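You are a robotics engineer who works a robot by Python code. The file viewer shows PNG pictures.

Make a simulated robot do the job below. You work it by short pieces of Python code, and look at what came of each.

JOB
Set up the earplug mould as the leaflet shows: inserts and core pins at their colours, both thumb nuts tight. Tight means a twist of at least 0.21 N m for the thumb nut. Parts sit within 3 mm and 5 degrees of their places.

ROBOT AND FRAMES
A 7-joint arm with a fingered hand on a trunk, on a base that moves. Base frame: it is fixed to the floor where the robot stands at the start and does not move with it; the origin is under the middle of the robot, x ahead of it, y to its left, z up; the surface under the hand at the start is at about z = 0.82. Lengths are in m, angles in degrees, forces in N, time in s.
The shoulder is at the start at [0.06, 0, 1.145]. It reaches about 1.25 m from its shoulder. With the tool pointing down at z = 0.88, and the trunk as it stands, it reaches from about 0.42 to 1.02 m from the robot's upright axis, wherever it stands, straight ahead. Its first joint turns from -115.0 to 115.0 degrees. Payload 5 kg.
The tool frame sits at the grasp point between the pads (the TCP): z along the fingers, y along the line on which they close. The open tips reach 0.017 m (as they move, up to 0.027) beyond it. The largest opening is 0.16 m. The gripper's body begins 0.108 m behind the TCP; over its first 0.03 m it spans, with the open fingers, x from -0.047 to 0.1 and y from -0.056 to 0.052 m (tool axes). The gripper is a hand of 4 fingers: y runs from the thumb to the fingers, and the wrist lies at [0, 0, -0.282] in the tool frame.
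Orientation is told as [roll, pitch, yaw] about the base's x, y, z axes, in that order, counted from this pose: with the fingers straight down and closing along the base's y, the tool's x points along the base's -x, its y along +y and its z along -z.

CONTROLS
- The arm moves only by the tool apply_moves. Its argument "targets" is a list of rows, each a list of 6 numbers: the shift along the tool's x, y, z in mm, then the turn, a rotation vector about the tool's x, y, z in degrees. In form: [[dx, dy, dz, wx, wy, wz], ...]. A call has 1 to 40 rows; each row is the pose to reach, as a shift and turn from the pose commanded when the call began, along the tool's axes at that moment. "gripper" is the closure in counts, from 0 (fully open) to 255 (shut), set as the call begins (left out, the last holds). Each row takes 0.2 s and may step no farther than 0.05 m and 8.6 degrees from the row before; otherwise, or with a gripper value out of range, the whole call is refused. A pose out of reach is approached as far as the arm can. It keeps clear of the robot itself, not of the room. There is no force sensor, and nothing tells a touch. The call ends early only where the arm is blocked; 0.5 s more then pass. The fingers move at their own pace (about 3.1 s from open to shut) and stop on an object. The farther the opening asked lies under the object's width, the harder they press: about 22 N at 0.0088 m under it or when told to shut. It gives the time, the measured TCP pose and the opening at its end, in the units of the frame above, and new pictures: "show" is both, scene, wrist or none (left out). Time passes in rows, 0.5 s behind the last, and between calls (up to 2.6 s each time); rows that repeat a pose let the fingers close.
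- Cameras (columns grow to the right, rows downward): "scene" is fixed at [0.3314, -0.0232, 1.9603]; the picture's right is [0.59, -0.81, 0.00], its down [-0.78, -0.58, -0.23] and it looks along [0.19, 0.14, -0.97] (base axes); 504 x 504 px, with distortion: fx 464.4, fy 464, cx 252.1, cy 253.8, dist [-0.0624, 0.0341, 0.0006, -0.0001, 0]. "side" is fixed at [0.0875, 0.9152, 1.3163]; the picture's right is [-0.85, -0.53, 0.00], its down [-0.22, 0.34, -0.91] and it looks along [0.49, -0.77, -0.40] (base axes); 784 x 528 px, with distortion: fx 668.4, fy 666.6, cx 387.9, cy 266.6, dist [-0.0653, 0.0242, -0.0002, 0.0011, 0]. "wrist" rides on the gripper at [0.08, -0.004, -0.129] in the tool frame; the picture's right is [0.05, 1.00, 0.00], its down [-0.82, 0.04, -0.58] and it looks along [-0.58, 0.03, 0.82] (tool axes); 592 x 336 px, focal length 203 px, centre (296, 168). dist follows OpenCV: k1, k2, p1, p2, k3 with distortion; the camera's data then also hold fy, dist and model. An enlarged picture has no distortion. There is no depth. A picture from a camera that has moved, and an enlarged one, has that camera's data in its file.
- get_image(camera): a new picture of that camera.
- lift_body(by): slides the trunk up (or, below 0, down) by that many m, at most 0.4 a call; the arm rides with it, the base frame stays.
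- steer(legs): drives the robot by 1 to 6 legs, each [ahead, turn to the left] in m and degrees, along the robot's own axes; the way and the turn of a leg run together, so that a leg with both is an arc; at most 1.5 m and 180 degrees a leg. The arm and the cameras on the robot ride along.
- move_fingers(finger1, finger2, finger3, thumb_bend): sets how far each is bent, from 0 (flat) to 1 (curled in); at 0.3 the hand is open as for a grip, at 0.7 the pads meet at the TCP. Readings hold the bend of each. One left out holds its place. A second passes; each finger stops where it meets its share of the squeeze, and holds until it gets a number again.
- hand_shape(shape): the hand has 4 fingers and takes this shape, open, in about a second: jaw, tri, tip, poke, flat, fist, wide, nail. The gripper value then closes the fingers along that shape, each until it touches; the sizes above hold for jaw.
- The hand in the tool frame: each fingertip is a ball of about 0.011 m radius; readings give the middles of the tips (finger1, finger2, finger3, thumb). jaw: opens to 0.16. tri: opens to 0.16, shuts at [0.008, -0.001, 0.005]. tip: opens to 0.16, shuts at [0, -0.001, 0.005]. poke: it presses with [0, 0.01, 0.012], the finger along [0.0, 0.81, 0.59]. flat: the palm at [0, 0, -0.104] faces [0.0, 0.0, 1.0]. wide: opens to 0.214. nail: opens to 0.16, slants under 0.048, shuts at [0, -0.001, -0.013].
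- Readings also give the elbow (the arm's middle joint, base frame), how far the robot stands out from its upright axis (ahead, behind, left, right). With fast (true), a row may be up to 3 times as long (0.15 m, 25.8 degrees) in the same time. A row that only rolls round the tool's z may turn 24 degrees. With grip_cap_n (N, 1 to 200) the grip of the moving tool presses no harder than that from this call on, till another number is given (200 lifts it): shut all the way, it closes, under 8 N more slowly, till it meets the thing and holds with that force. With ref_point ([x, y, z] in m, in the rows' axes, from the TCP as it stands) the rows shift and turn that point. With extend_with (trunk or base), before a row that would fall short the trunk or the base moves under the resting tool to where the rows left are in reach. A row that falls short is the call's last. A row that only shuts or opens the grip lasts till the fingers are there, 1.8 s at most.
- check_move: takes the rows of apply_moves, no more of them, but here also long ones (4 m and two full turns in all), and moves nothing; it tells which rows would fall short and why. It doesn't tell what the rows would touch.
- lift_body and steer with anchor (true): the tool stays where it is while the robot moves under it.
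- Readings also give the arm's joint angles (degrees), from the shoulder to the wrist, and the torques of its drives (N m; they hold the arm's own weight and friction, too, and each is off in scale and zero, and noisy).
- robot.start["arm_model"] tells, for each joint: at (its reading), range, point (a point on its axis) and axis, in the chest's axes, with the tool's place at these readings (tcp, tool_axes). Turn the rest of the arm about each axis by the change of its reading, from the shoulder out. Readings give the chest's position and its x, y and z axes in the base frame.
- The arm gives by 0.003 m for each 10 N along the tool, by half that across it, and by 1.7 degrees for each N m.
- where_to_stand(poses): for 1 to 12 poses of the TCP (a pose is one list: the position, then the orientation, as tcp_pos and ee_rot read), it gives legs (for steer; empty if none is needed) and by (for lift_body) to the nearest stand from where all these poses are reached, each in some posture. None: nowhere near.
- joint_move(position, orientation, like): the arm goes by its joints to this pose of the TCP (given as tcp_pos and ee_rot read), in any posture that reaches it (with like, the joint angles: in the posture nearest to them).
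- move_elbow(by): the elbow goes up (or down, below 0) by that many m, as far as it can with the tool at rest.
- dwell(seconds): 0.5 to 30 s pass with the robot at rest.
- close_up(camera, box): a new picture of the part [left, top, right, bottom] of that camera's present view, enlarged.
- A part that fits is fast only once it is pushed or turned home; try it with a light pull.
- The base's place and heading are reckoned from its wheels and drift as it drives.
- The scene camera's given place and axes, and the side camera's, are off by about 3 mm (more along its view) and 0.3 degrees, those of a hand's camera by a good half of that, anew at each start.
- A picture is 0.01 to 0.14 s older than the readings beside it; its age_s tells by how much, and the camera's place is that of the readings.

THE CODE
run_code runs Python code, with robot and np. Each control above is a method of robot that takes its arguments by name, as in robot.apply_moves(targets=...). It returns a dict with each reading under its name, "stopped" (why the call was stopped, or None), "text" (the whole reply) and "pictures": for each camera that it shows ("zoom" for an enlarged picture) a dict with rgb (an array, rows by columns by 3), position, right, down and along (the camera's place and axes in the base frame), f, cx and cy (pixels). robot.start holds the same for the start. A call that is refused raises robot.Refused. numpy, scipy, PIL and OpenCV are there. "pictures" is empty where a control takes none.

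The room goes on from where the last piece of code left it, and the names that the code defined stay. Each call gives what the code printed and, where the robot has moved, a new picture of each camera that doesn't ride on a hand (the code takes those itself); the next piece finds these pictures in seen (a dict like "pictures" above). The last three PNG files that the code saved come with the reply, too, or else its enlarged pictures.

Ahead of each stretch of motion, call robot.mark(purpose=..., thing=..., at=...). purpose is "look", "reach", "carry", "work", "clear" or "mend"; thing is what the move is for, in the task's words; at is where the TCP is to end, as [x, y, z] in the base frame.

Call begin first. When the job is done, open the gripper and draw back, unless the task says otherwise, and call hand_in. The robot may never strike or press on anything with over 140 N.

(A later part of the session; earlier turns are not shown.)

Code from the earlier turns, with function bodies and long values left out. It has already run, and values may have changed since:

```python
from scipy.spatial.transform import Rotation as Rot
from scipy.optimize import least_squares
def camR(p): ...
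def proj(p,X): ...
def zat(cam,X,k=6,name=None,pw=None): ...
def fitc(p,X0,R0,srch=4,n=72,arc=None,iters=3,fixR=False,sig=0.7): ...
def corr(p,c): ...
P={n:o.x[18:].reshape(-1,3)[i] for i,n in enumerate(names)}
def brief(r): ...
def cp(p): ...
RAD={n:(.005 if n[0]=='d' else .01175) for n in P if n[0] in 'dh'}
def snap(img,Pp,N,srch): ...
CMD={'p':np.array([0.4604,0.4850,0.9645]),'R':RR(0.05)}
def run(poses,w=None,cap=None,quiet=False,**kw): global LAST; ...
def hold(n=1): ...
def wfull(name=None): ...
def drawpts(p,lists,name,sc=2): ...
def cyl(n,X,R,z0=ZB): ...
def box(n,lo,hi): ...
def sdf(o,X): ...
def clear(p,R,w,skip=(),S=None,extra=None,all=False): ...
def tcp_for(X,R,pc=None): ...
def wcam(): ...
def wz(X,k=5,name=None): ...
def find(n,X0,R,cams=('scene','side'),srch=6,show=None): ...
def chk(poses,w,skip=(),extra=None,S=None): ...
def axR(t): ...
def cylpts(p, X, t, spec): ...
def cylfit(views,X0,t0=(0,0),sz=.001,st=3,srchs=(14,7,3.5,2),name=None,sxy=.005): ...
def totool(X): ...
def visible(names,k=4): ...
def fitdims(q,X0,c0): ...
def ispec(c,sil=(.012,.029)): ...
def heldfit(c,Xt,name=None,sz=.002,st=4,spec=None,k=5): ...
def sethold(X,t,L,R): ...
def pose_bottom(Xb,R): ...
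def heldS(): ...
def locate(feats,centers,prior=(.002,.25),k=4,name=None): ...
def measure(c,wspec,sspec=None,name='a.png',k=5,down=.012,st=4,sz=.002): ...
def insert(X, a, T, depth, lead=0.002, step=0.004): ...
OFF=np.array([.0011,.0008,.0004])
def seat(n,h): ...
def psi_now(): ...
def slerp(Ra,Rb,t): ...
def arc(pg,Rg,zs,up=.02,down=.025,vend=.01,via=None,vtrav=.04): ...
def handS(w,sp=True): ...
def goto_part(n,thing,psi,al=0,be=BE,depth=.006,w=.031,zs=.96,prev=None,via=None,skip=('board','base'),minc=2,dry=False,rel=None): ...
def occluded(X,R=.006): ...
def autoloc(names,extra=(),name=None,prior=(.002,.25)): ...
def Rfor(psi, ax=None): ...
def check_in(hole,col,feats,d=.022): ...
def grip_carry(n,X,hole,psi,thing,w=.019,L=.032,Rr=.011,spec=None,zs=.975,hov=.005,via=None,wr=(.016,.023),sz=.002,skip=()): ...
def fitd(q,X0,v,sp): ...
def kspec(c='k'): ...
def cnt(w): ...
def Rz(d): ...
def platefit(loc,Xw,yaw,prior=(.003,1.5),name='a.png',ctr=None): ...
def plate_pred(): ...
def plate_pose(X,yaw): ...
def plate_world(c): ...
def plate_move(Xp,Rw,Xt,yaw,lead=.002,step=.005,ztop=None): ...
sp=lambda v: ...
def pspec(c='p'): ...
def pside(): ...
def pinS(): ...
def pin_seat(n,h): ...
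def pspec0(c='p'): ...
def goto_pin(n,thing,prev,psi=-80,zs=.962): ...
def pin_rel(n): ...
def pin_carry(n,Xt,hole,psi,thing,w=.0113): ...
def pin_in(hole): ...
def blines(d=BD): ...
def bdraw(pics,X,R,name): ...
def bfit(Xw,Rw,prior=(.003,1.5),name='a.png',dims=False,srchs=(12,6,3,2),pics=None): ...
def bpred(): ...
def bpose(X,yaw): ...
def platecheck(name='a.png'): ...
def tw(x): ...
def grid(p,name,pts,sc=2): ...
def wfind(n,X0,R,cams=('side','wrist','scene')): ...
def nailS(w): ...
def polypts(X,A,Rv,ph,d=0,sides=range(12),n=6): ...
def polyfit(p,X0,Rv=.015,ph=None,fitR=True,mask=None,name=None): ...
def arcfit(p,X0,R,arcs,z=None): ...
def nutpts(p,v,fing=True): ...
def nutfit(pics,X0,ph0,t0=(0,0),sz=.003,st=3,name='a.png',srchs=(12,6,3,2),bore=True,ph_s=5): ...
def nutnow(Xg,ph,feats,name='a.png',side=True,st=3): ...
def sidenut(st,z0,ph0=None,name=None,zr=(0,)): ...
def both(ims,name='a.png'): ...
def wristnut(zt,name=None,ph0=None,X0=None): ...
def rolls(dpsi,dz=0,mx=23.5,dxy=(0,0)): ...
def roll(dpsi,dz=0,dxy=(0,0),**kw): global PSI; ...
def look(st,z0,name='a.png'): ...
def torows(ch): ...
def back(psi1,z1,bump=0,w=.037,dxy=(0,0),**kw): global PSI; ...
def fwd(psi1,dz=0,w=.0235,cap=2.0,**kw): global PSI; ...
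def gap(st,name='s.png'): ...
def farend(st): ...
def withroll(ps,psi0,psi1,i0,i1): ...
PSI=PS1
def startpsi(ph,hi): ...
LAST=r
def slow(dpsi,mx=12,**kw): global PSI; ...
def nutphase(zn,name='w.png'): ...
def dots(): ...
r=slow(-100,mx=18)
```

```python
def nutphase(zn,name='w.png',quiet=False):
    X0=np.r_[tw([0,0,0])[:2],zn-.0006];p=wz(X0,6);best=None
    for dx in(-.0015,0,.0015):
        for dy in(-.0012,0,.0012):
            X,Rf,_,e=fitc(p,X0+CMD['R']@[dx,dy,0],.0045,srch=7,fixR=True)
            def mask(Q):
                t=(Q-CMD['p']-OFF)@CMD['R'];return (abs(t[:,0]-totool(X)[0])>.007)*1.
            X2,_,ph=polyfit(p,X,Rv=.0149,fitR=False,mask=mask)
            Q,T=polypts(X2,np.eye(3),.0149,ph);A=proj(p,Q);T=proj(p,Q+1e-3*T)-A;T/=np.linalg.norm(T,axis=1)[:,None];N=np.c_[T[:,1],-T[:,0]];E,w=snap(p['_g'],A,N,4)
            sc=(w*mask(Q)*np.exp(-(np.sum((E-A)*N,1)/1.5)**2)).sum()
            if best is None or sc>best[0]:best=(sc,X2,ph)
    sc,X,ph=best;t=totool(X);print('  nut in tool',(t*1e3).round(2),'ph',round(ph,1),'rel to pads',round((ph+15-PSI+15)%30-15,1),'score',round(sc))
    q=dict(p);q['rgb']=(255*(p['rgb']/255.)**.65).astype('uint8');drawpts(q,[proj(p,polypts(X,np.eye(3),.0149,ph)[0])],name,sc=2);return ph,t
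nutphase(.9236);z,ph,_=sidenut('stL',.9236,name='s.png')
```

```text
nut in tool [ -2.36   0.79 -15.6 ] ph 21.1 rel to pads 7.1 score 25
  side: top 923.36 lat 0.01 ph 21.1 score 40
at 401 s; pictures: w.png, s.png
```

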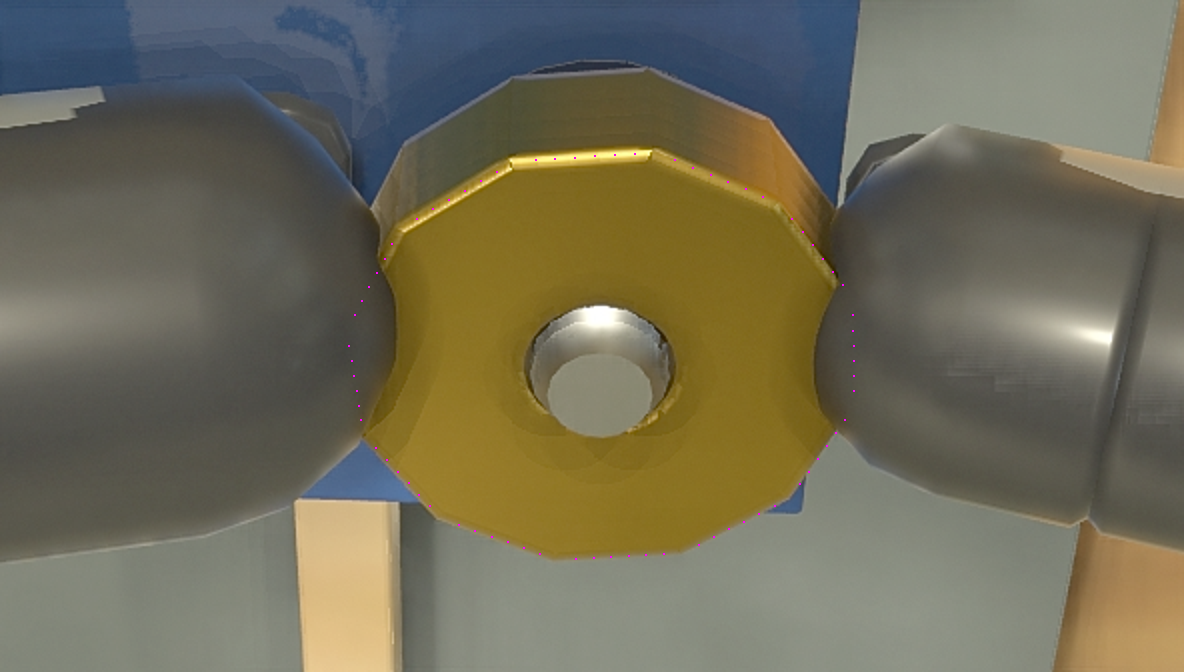

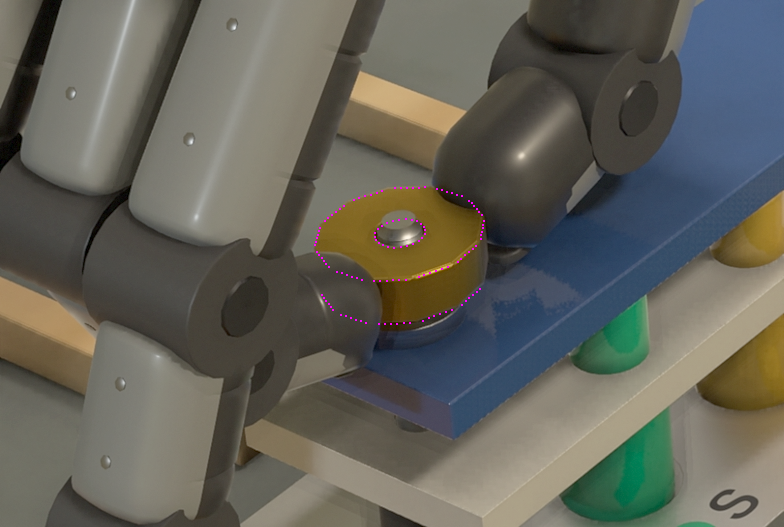

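```python
ps=[(CMD['p']+[.0014,.0006,0],CMD['R'].copy())]*5
r=run(ps,w=0,cap=16);brief(r);nutphase(.9236,None)
r=slow(-30,mx=10);nutphase(.9235);dots();z,ph,_=sidenut('stL',.9235,name='s.png');farend('stL');farend('stR');
```

```text
[5 rows] t=402.4 cmd=[0.522  0.4975 0.907 ] err=[-0.5 -0.2  0.4] [-0.1  0.1 -0.1] w=0.0219 j7=-9.6 stop=None
t 402.4 tcp [0.5215, 0.4973, 0.9074] rot [-0.1, 0.1, -1.1] w 0.0219 stop None
  j [-6.1, 43.6, 61.9, 96.1, -41.5, 66.5, -9.6] el [0.4107, 0.0764, 1.3421] tq [5.9, -30.67, 5.91, -12.16, -0.92, 0.51, 0.46]
  tips [[0.0291, 0.0953, 0.0055], [0.0001, 0.0207, -0.0112], [-0.0302, 0.0937, 0.0045], [-0.0006, -0.0246, -0.0138]] bend [0.27, 0.71, 0.27, 0.55]
  nut in tool [ -1.84   0.45 -15.6 ] ph 20.1 rel to pads 6.1 score 30
[4 rows] t=403.6 cmd=[0.522  0.4975 0.907 ] err=[ 1.2  1.3 -0.7] [-0.17  0.1  -0.2 ] w=0.0216 j7=16.4 stop=None
  psi -31 bend [0.27, 0.7, 0.27, 0.55] tq [4.59, -29.17, 4.45, -11.4, -0.75, 1.04, 0.46] rot [-0.2, 0.0, -31.2]
  nut in tool [ -2.09   0.46 -15.5 ] ph 21.9 rel to pads 7.9 score 26
   dG [ 0.25 -0.36  0.  ] 0.13
   dR [ 0.19 -0.29  0.  ] 0.13
  side: top 923.58 lat 0.00 ph 22.7 score 56
  washer w2 top 909.57
  washer w1 top 909.58
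at 404 s; pictures: scene, side, w.png, s.png
```

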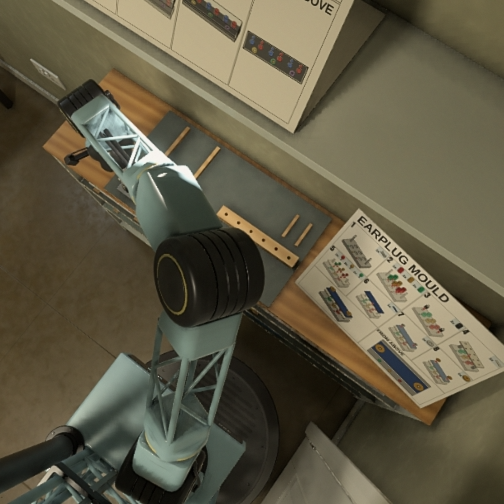

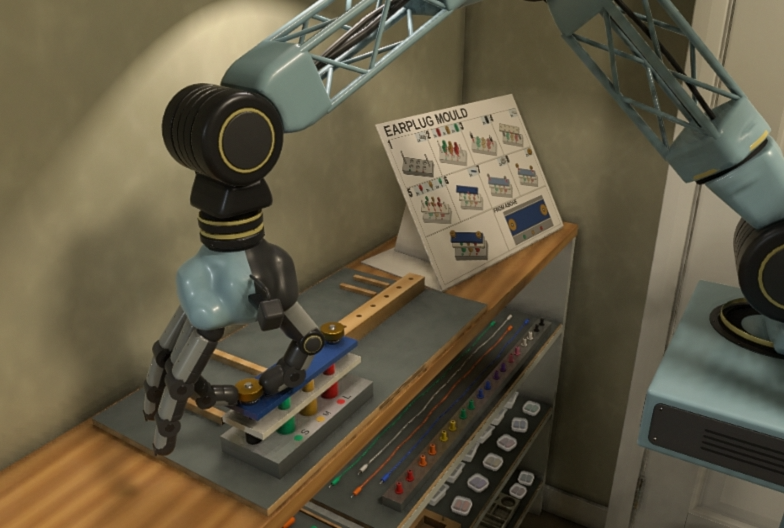

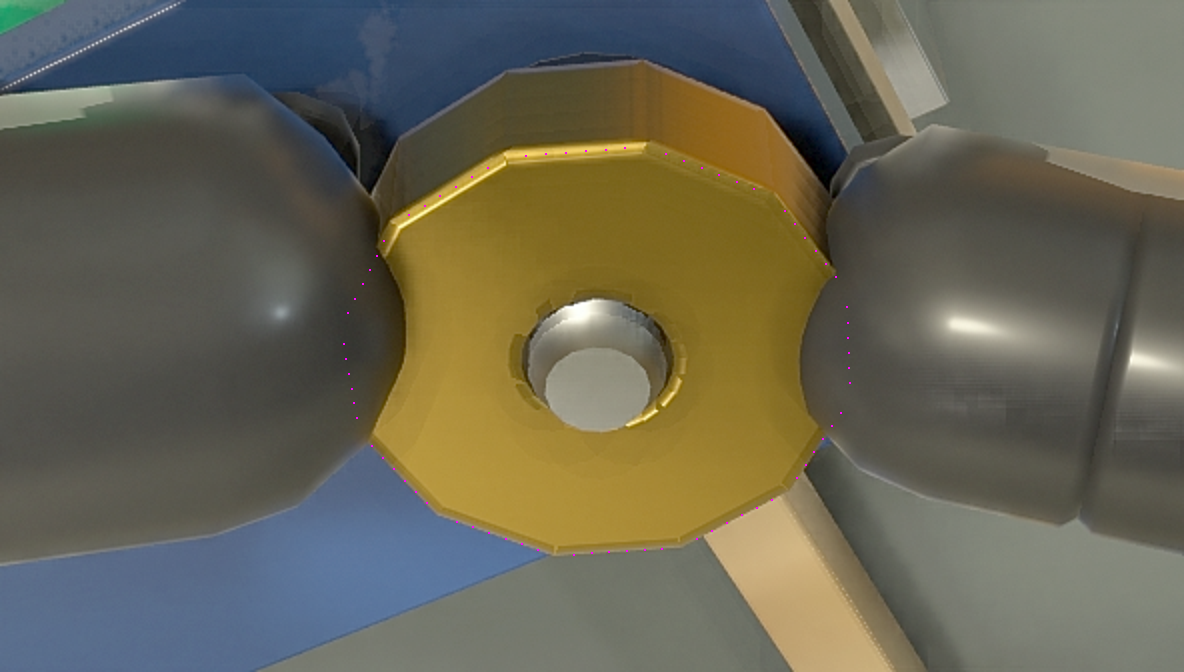

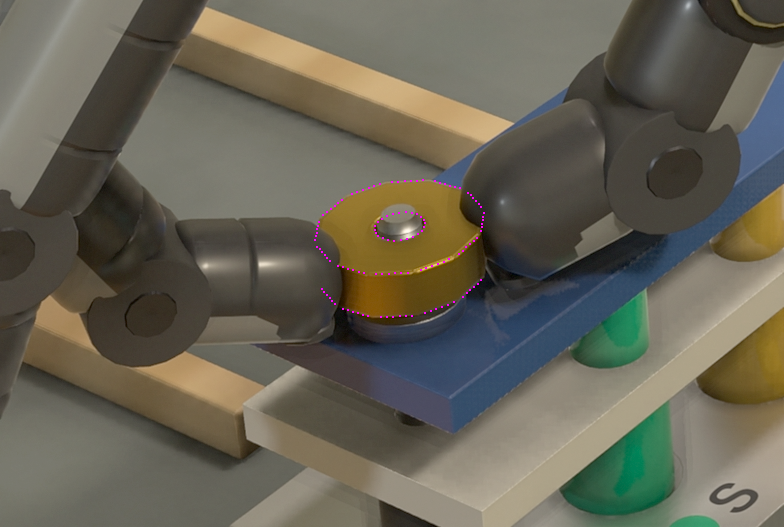

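```python
def step(d,dxy=(0,0),st='stL',zn=.9235,**kw):
    global PSI
    r=run(rolls(d,0,mx=10,dxy=dxy),**kw);PSI+=d;print('  psi',PSI,'tq',r['joint torques'],'rot',r['ee_rot'])
    ph,t=nutphase(zn);z,ph2,_=sidenut(st,zn,name='s.png');return ph
step(-20,dxy=(-.0009,0));dots();
```

```text
[3 rows] t=404.7 cmd=[0.5211 0.4975 0.907 ] err=[ 2.4  1.6 -0.6] [-0.06  0.08 -0.1 ] w=0.0216 j7=34.1 stop=None
  psi -51 tq [3.98, -30.62, 4.03, -11.05, -0.26, 1.41, 0.43] rot [-0.1, 0.0, -51.1]
  nut in tool [ -1.72   0.46 -15.5 ] ph 26.9 rel to pads 2.9 score 24
  side: top 923.53 lat -0.03 ph 1.9 score 54
   dG [ 0.24 -0.38  0.  ] 0.15
   dR [ 0.2  -0.33  0.  ] 0.12
at 405 s; pictures: scene, side, w.png, s.png
```

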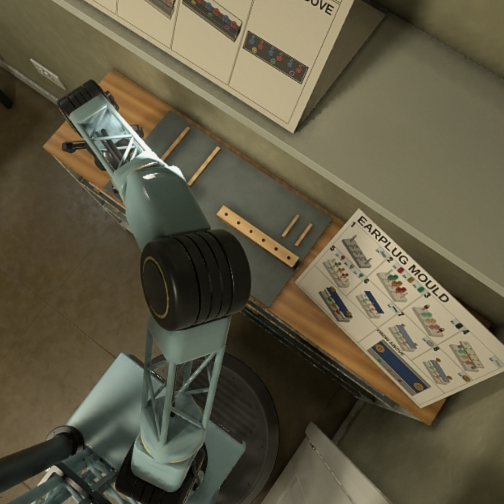

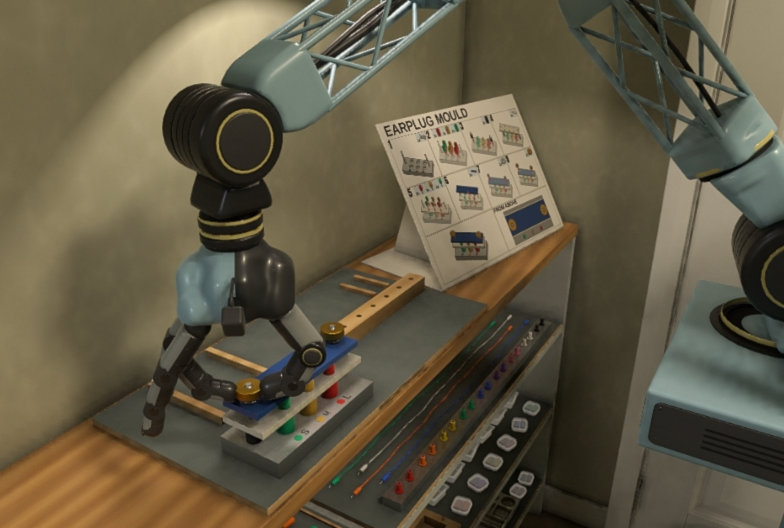

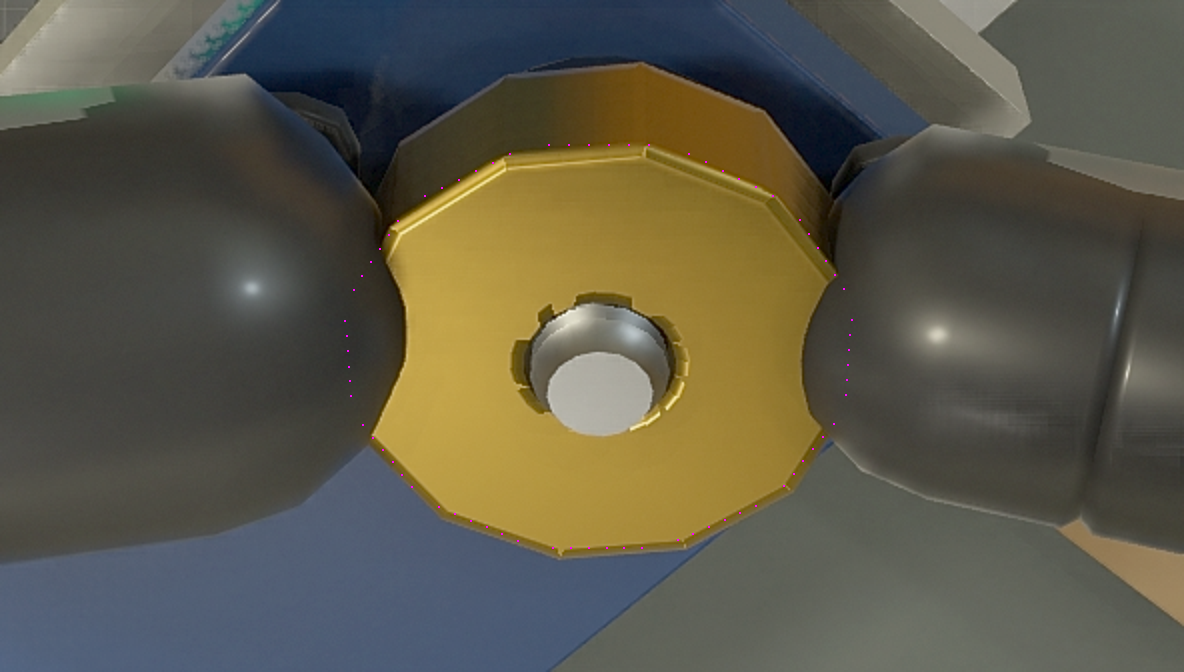

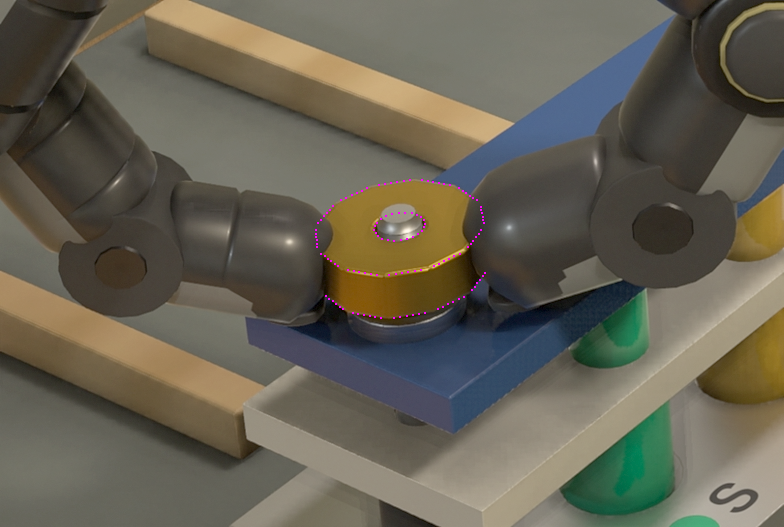

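```python
step(-40,dxy=(-.0003,0));dots();farend('stL');farend('stR');
```

```text
[5 rows] t=406.1 cmd=[0.5208 0.4975 0.907 ] err=[ 2.8  1.8 -1. ] [-0.1  0.1 -0.1] w=0.0215 j7=68.7 stop=None
  psi -91 tq [2.42, -29.99, 3.07, -9.97, 0.2, 1.95, 0.47] rot [-0.1, -0.1, -91.1]
  nut in tool [ -0.31   0.96 -15.5 ] ph 26.0 rel to pads 12.0 score 20
  side: top 923.45 lat 0.02 ph 27.3 score 54
   dG [ 0.22 -0.43  0.  ] 0.15
   dR [ 0.17 -0.38  0.  ] 0.12
  washer w2 top 909.51
  washer w1 top 909.59
at 406 s; pictures: scene, side, w.png, s.png
```

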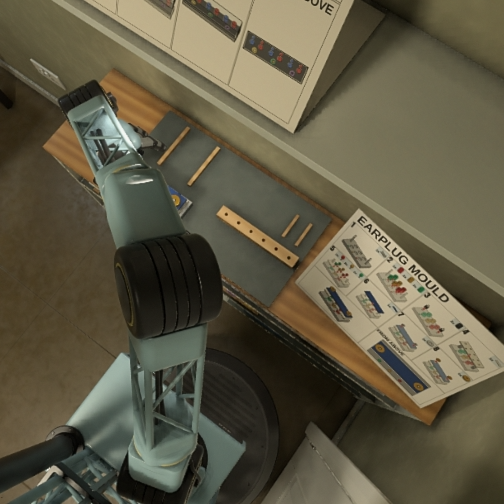

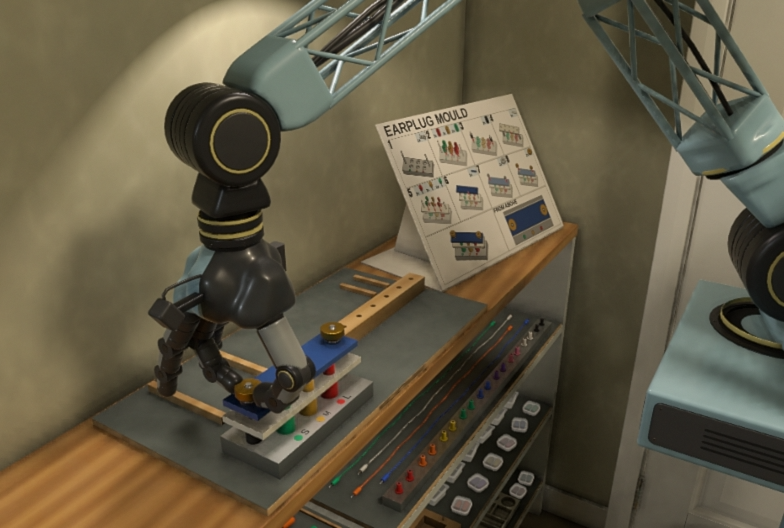

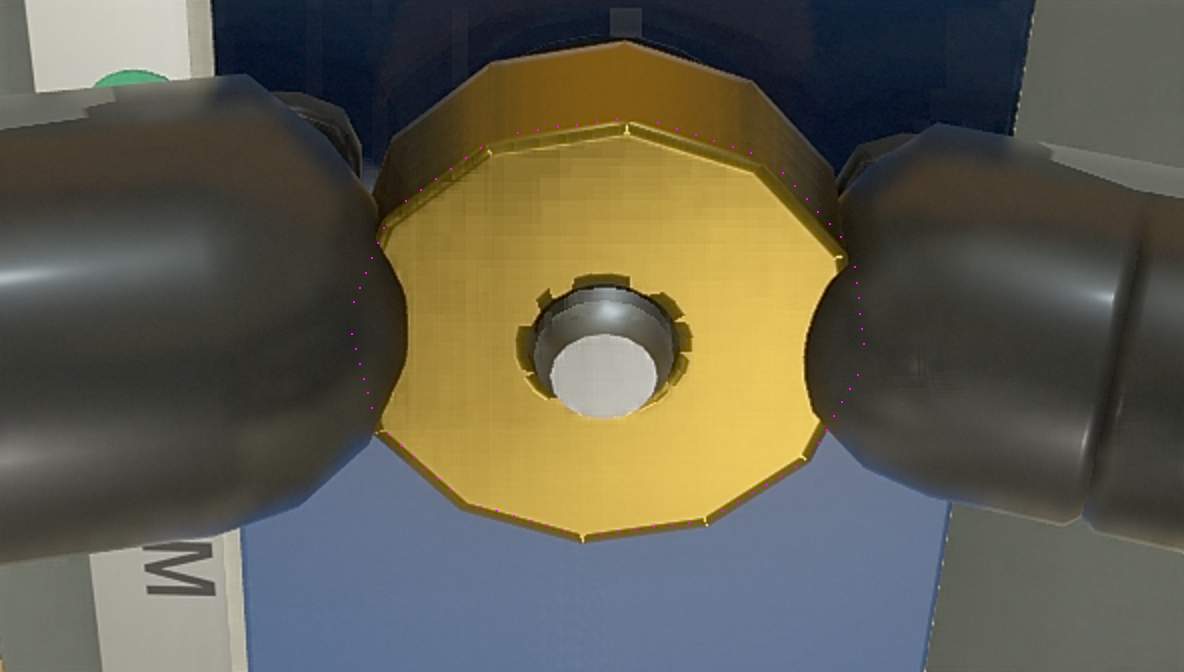

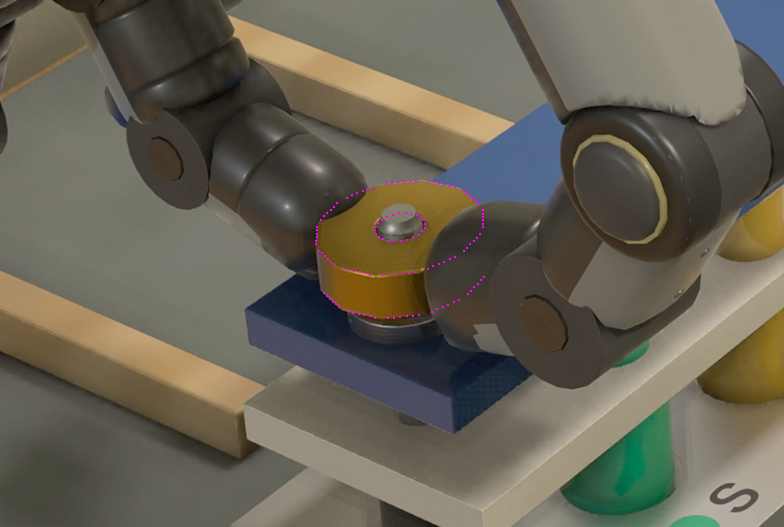

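```python
AM=robot.start['arm_model']
def jac(r):
    pts=np.array(AM['point'],float);ax=np.array(AM['axis'],float);tcp=np.array(AM['tcp'],float);dq=np.radians(np.array(r['joint angles'])-AM['at'])
    for i in range(7):
        Rm=Rot.from_rotvec(ax[i]/np.linalg.norm(ax[i])*dq[i]).as_matrix();o=pts[i].copy()
        pts[i+1:]=(pts[i+1:]-o)@Rm.T+o;ax[i+1:]=ax[i+1:]@Rm.T;tcp=Rm@(tcp-o)+o
    c=tcp+[0,0,.013];return np.cross(ax,c-pts),ax
def force(r,tq=None):
    J,ax=jac(r);tq=np.array(r['joint torques']) if tq is None else tq
    idx=[0,4,5];nom=np.array([1.35,.1,.15]);sg=np.array([.8,.2,.25])
    F=np.linalg.lstsq(-J[idx,:2]/sg[:,None],(tq[idx]-nom)/sg,rcond=None)[0];print('  side force on hand',F.round(1),'N');return F
force(LAST);print(jac(LAST)[1][6])
```

```text
side force on hand [3.  5.9] N
[-0.0014 -0.0005 -1.    ]
at 406 s; pictures: none, as the robot has not moved
```

```python
step(-35,dxy=(.0006,.0012));force(LAST);dots();farend('stL');farend('stR');
```

```text
[5 rows] t=407.5 cmd=[0.5214 0.4987 0.907 ] err=[ 2.4  0.5 -1.1] [-0.18  0.26  0.2 ] w=0.0215 j7=99.2 stop=None
  psi -126 tq [-1.65, -30.54, 4.04, -11.66, 0.93, 0.19, 0.51] rot [-0.1, -0.3, -125.8]
  nut in tool [ -1.01   0.85 -15.5 ] ph 26.2 rel to pads -12.8 score 23
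  side: top 923.29 lat 0.10 ph 27.7 score 32
  side force on hand [ 3.6 -1.7] N
   dG [ 0.17 -0.45  0.  ] 0.14
   dR [ 0.14 -0.41  0.  ] 0.13
  washer w2 top 909.15
  washer w1 top 909.59
at 407 s; pictures: scene, side, w.png, s.png
```

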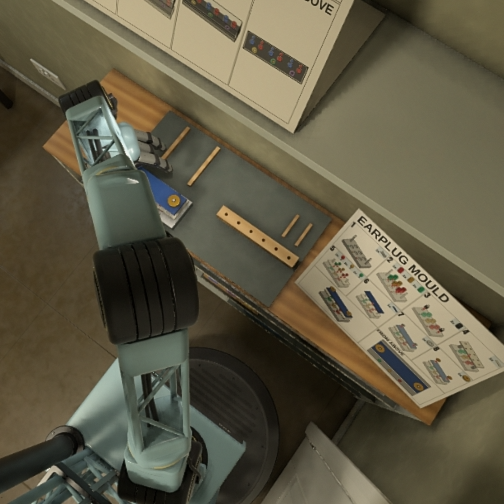

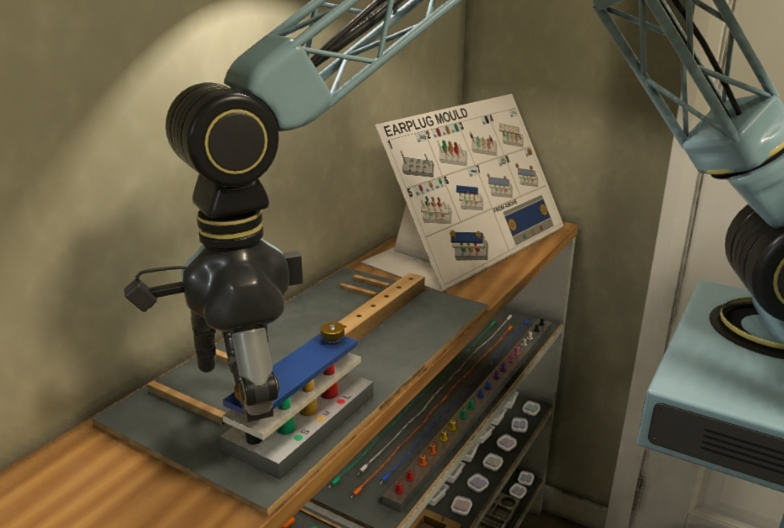

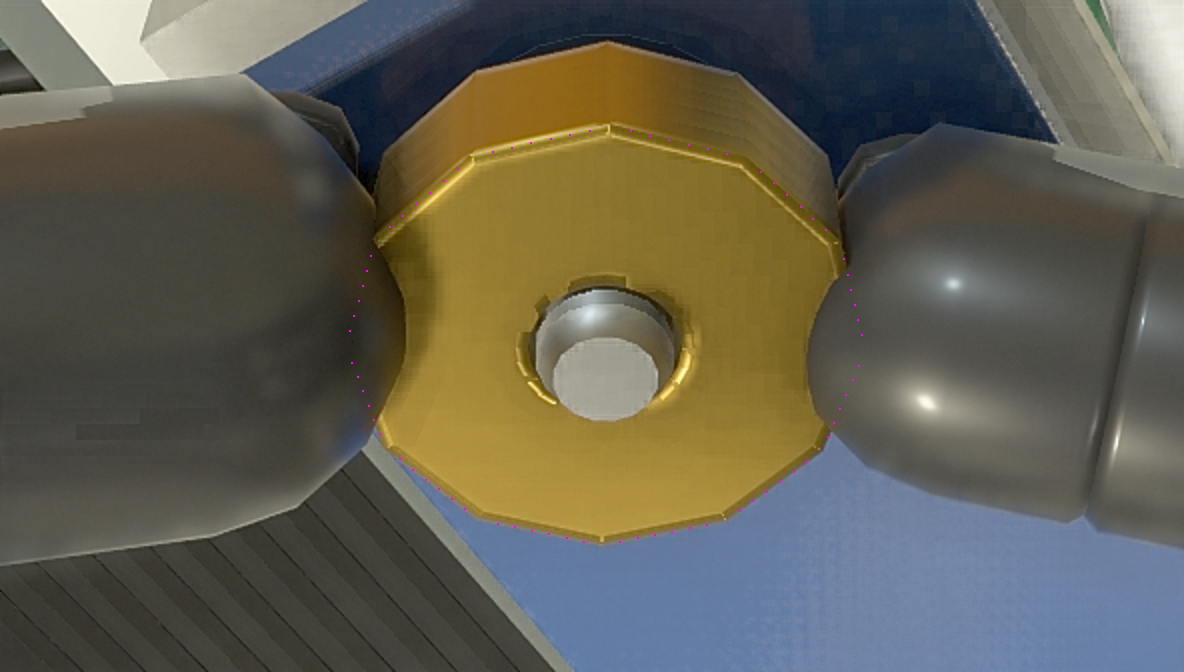

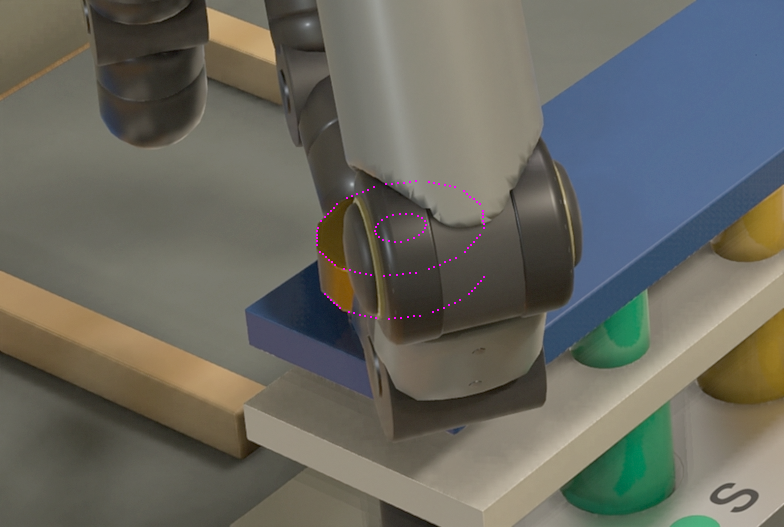

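```python
def tqavg(n=6):
    global LAST
    T=[]
    for i in range(n):LAST=robot.dwell(seconds=.5);T.append(LAST['joint torques'])
    T=np.array(T);print('  j7',T[:,6],'mean',T[:,6].mean().round(3),'rot',LAST['ee_rot'],'q7',LAST['joint angles'][6]);force(LAST,T.mean(0));return T
A0=wfull('w.png')
T=tqavg(6);A1=wfull();nutphase(.9234,None);
```

```text
j7 [0.59 0.67 0.68 0.59 0.65 0.68] mean 0.643 rot [-0.1, -0.3, -125.8] q7 99.1
  side force on hand [ 3.8 -0.9] N
  nut in tool [ -0.8    0.67 -15.4 ] ph 26.5 rel to pads -12.5 score 25
at 411 s; pictures: scene, side, w.png
```

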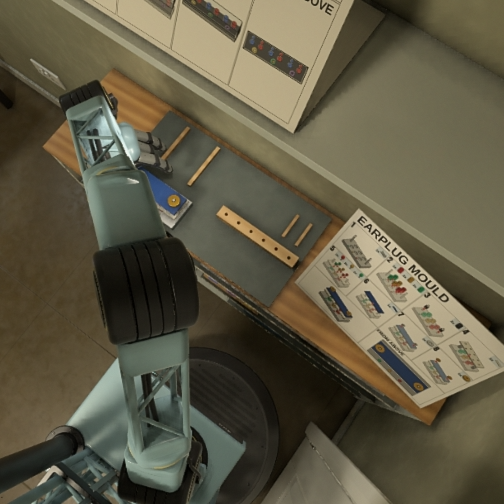

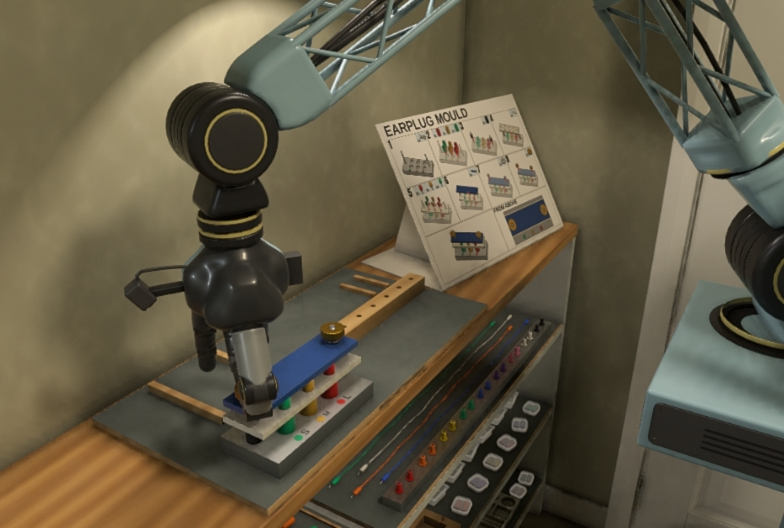

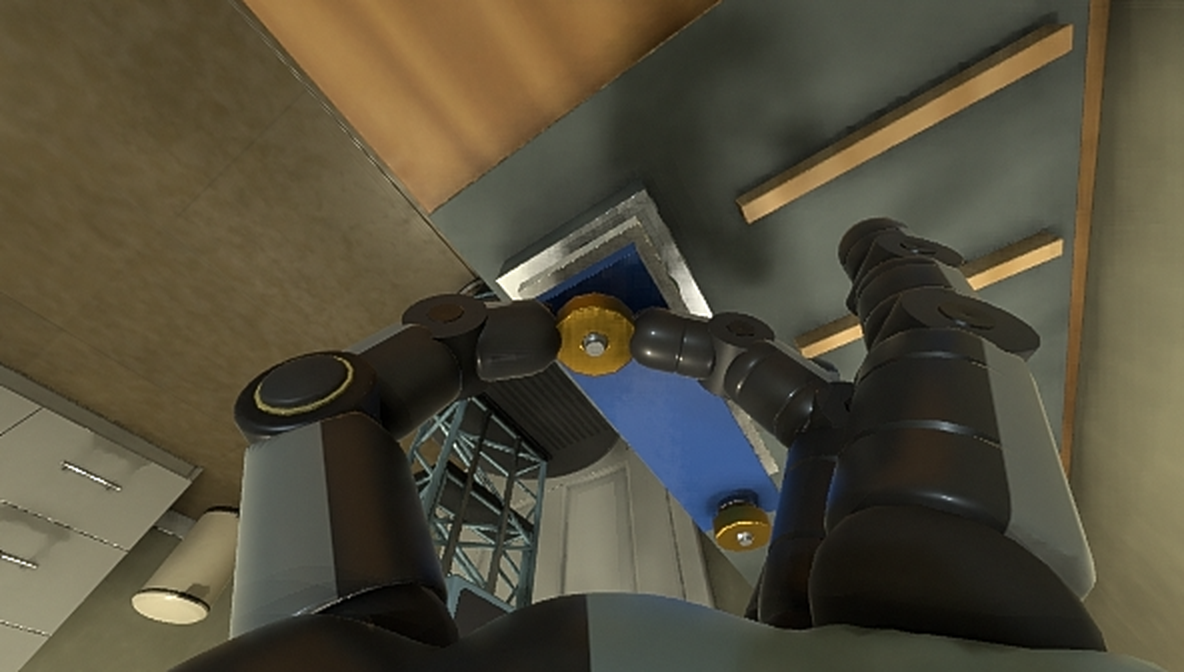

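```python
import cv2
r=run(hold(1),w=.037);brief(r);A2=wfull()
def springback(A,B):
    g=lambda p:cv2.cvtColor(p['rgb'],cv2.COLOR_RGB2GRAY)
    a,b=g(A),g(B);m=np.zeros(a.shape,np.uint8);m[:135,:400]=255;m[:100,400:]=255;m[135:,:95]=255;m[200:290,215:390]=255;m[100:,560:]=255
    p0=cv2.goodFeaturesToTrack(a,300,.01,6,mask=m);p1,st,_=cv2.calcOpticalFlowPyrLK(a,b,p0,None,winSize=(15,15),maxLevel=2)
    p0=p0[st==1];p1=p1[st==1];v=wcam();Rc=camR(v)
    d=np.c_[(p0-[296,168])/202.9,np.ones(len(p0))]@Rc;o=v['position']
    s=(.8317-o[2])/np.minimum(d[:,2],-1e-3);X=o+d*s[:,None];on=(X[:,0]>.465)&(X[:,0]<.76)&(d[:,2]<0)
    X=np.where(on[:,None],X,o+d/np.linalg.norm(d,axis=1)[:,None]*1.3)
    f=lambda c:(proj(corr(v,c),X)-p1).ravel()
    s=least_squares(f,np.zeros(6),loss='cauchy',f_scale=.15,x_scale=1e-3);print('  n',len(p0),on.sum(),'shift',(s.x[:3]*1e3).round(2),'rot',np.degrees(s.x[3:]).round(3),'res',np.median(abs(s.fun)).round(3),'=> Nm',round(-np.degrees(s.x[5])/1.7,3))
springback(A1,A2);springback(A0,A1);ph,t=nutphase(.9234)
```

```text
[1 rows] t=412.2 cmd=[0.5214 0.4987 0.907 ] err=[-0.1  0.2 -1.2] [-0.16  0.12 -0.  ] w=0.0379 j7=99.4 stop=None
t 412.2 tcp [0.5213, 0.4989, 0.9058] rot [0.0, -0.2, -126.0] w 0.0379 stop None
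  j [-22.6, 32.3, 34.0, 95.9, -20.5, 58.3, 99.4] el [0.3264, 0.1347, 1.3972] tq [1.75, -29.83, 3.04, -12.09, 0.03, 0.15, 0.39]
  tips [[0.0301, 0.1239, -0.0142], [-0.0005, 0.0291, -0.0121], [-0.0289, 0.1255, -0.0154], [0.0001, -0.0311, -0.0142]] bend [0.02, 0.65, 0.01, 0.5]
  n 124 37 shift [-1.54  0.84  0.42] rot [-0.063 -0.092 -0.23 ] res 0.13 => Nm 0.135
  n 133 41 shift [ 1.99 -1.05  0.07] rot [ 0.034  0.107 -0.992] res 0.244 => Nm 0.584
  nut in tool [ -0.28   2.05 -15.4 ] ph 27.8 rel to pads -11.2 score 24
at 412 s; pictures: scene, side, w.png
```

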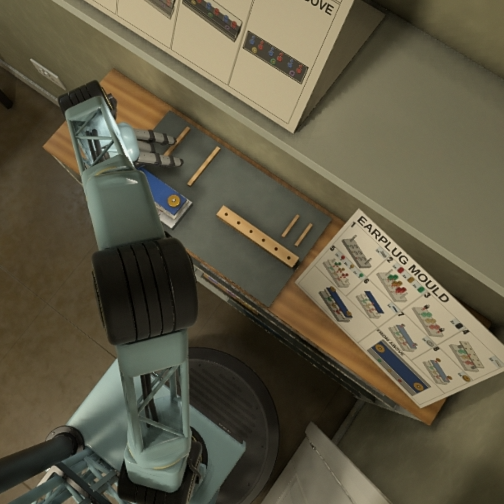

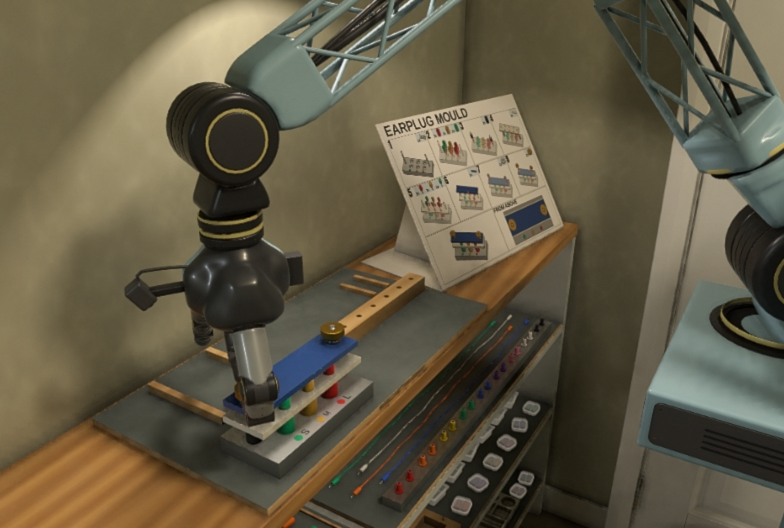

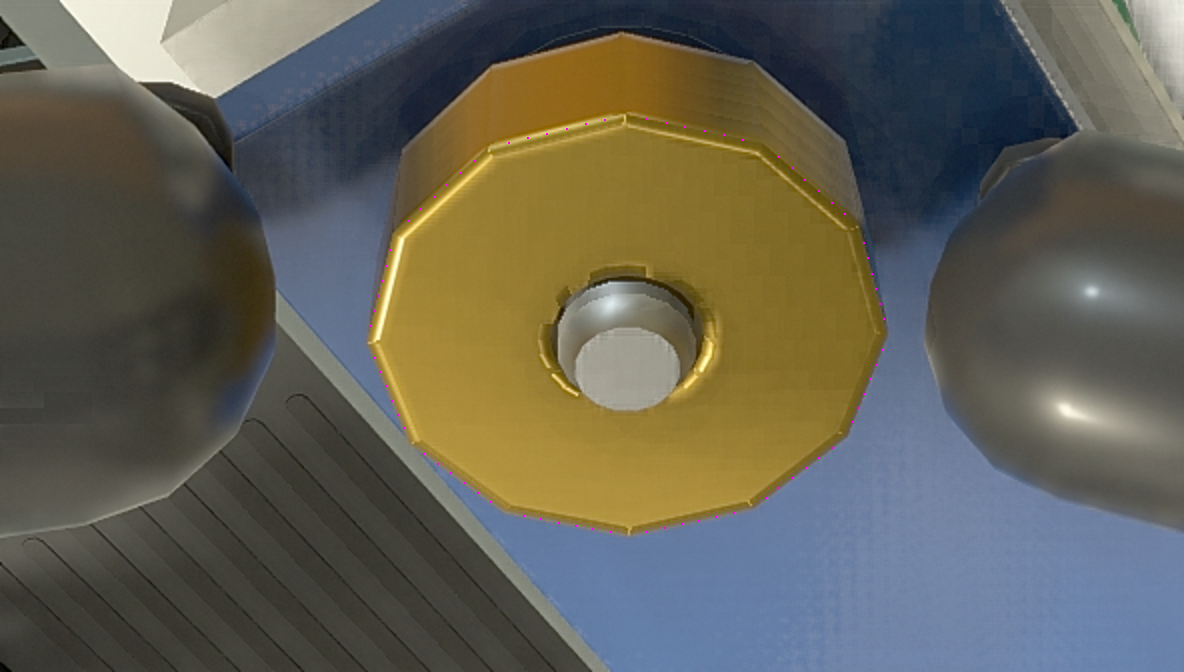

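```python
d=-47.5-PSI;r=run(rolls(d,.0003,dxy=(.0009,-.0011)));PSI+=d
LAST=robot.dwell(seconds=.5);brief(LAST);ph,t=nutphase(.9234);z,ph2,_=sidenut('stL',.9234,name='s.png');farend('stL');farend('stR');
```

```text
[5 rows] t=416.5 cmd=[0.5223 0.4976 0.9073] err=[-0.4 -0.9  0.8] [ 0.14 -0.01  0.4 ] w=0.0379 j7=30.4 stop=None
t 417.0 tcp [0.5222, 0.4967, 0.9078] rot [0.0, 0.3, -47.4] w 0.0379 stop None
  j [-10.9, 38.4, 52.2, 96.1, -33.4, 62.4, 30.6] el [0.3809, 0.0943, 1.3728] tq [0.66, -29.59, 5.14, -11.98, 0.17, -0.01, 0.53]
  tips [[0.0301, 0.1239, -0.0142], [-0.0005, 0.0291, -0.0121], [-0.0296, 0.1243, -0.0142], [0.0001, -0.0311, -0.0142]] bend [0.02, 0.65, 0.01, 0.5]
  nut in tool [  0.92   0.97 -15.1 ] ph 2.6 rel to pads 5.1 score 25
  side: top 923.35 lat 0.12 ph 28.5 score 66
  washer w2 top 909.24
  washer w1 top 909.85
at 419 s; pictures: scene, side, w.png, s.png
```

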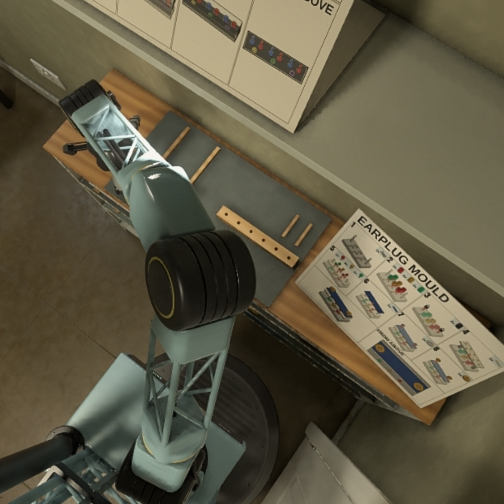

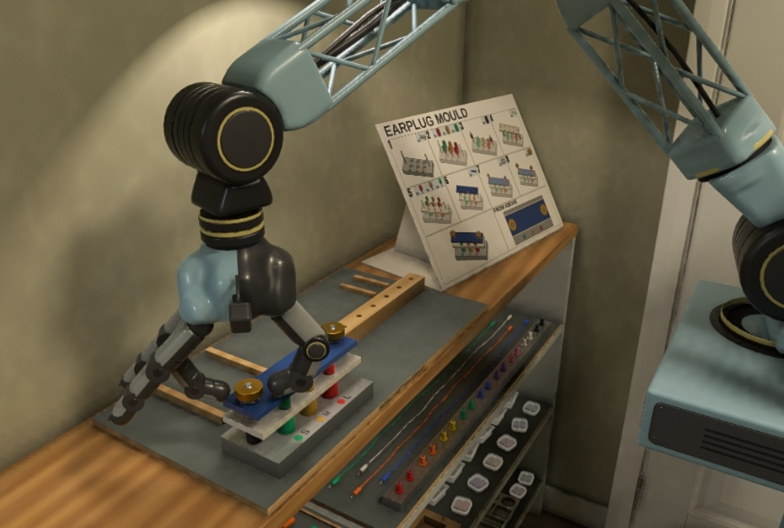

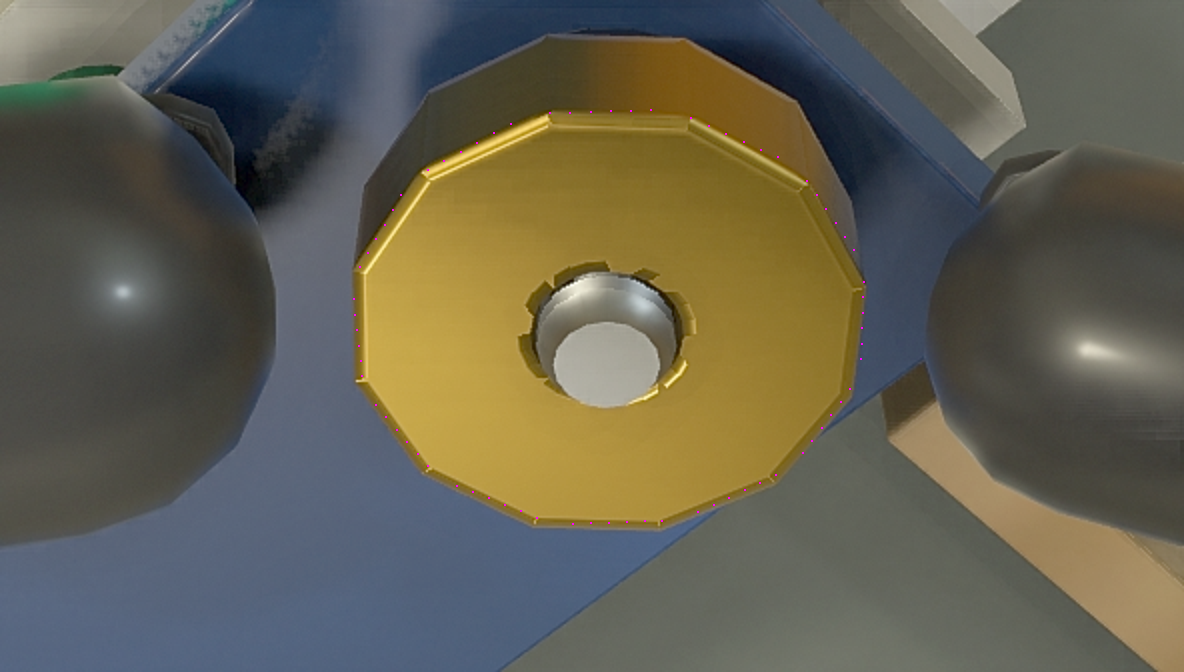

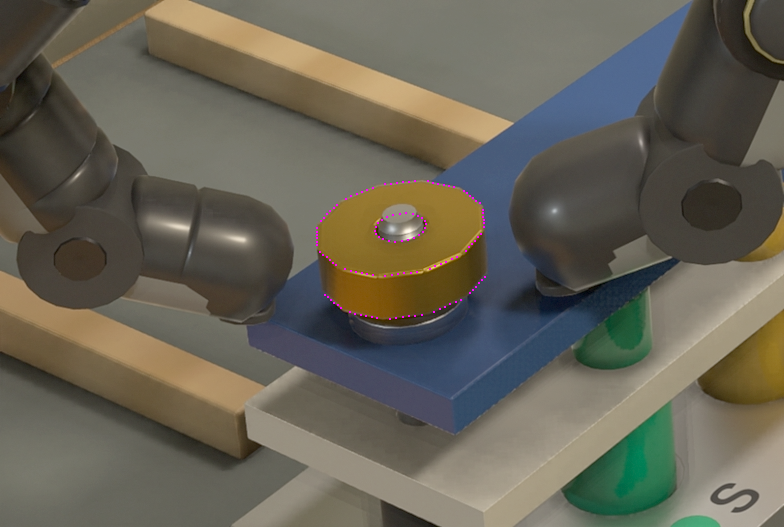

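```python
sidenut('stR',.9235);
r=run([(CMD['p']+[.0003,.0013,-.0004],CMD['R'].copy())]*9,w=0,cap=22);brief(r);force(r)
r=run(rolls(-20,0,mx=8));PSI-=20;print(r['joint torques'])
T=tqavg(4);ph,t=nutphase(.9233);z,ph2,_=sidenut('stL',.9233,name='s.png');dots();
```

```text
side: top 923.54 lat 0.29 ph 27.4 score 59
[9 rows] t=421.5 cmd=[0.5226 0.4989 0.9069] err=[ 1.  -0.  -0.3] [0.22 0.2  0.1 ] w=0.0237 j7=30.7 stop=None
t 421.5 tcp [0.5236, 0.4989, 0.9066] rot [0.0, 0.3, -47.4] w 0.0237 stop None
  j [-11.1, 38.5, 52.1, 95.9, -33.5, 62.4, 30.7] el [0.3789, 0.0998, 1.3698] tq [2.77, -30.69, 5.2, -12.21, -0.2, -0.04, 0.35]
  tips [[0.0304, 0.0968, 0.0027], [-0.0001, 0.0203, -0.0121], [-0.0302, 0.1019, 0.0014], [-0.0003, -0.0261, -0.0136]] bend [0.25, 0.71, 0.19, 0.54]
  side force on hand [-1.7  0. ] N
[4 rows] t=422.8 cmd=[0.5226 0.4989 0.9069] err=[1.2 0.9 0.1] [ 0.09  0.04 -0.  ] w=0.0222 j7=47.7 stop=None
[1.58, -30.04, 4.85, -12.53, 0.1, -0.28, 0.53]
  j7 [0.6  0.65 0.54 0.58] mean 0.592 rot [-0.1, 0.1, -67.3] q7 47.7
  side force on hand [-0.6 -0.6] N
  nut in tool [ -0.78  -0.5  -15.4 ] ph 2.2 rel to pads -5.3 score 25
  side: top 923.26 lat 0.12 ph 28.1 score 46
   dG [ 0.07 -0.43  0.  ] 0.13
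   dR [ 0.02 -0.38  0.  ] 0.13
at 425 s; pictures: scene, side, w.png, s.png
```

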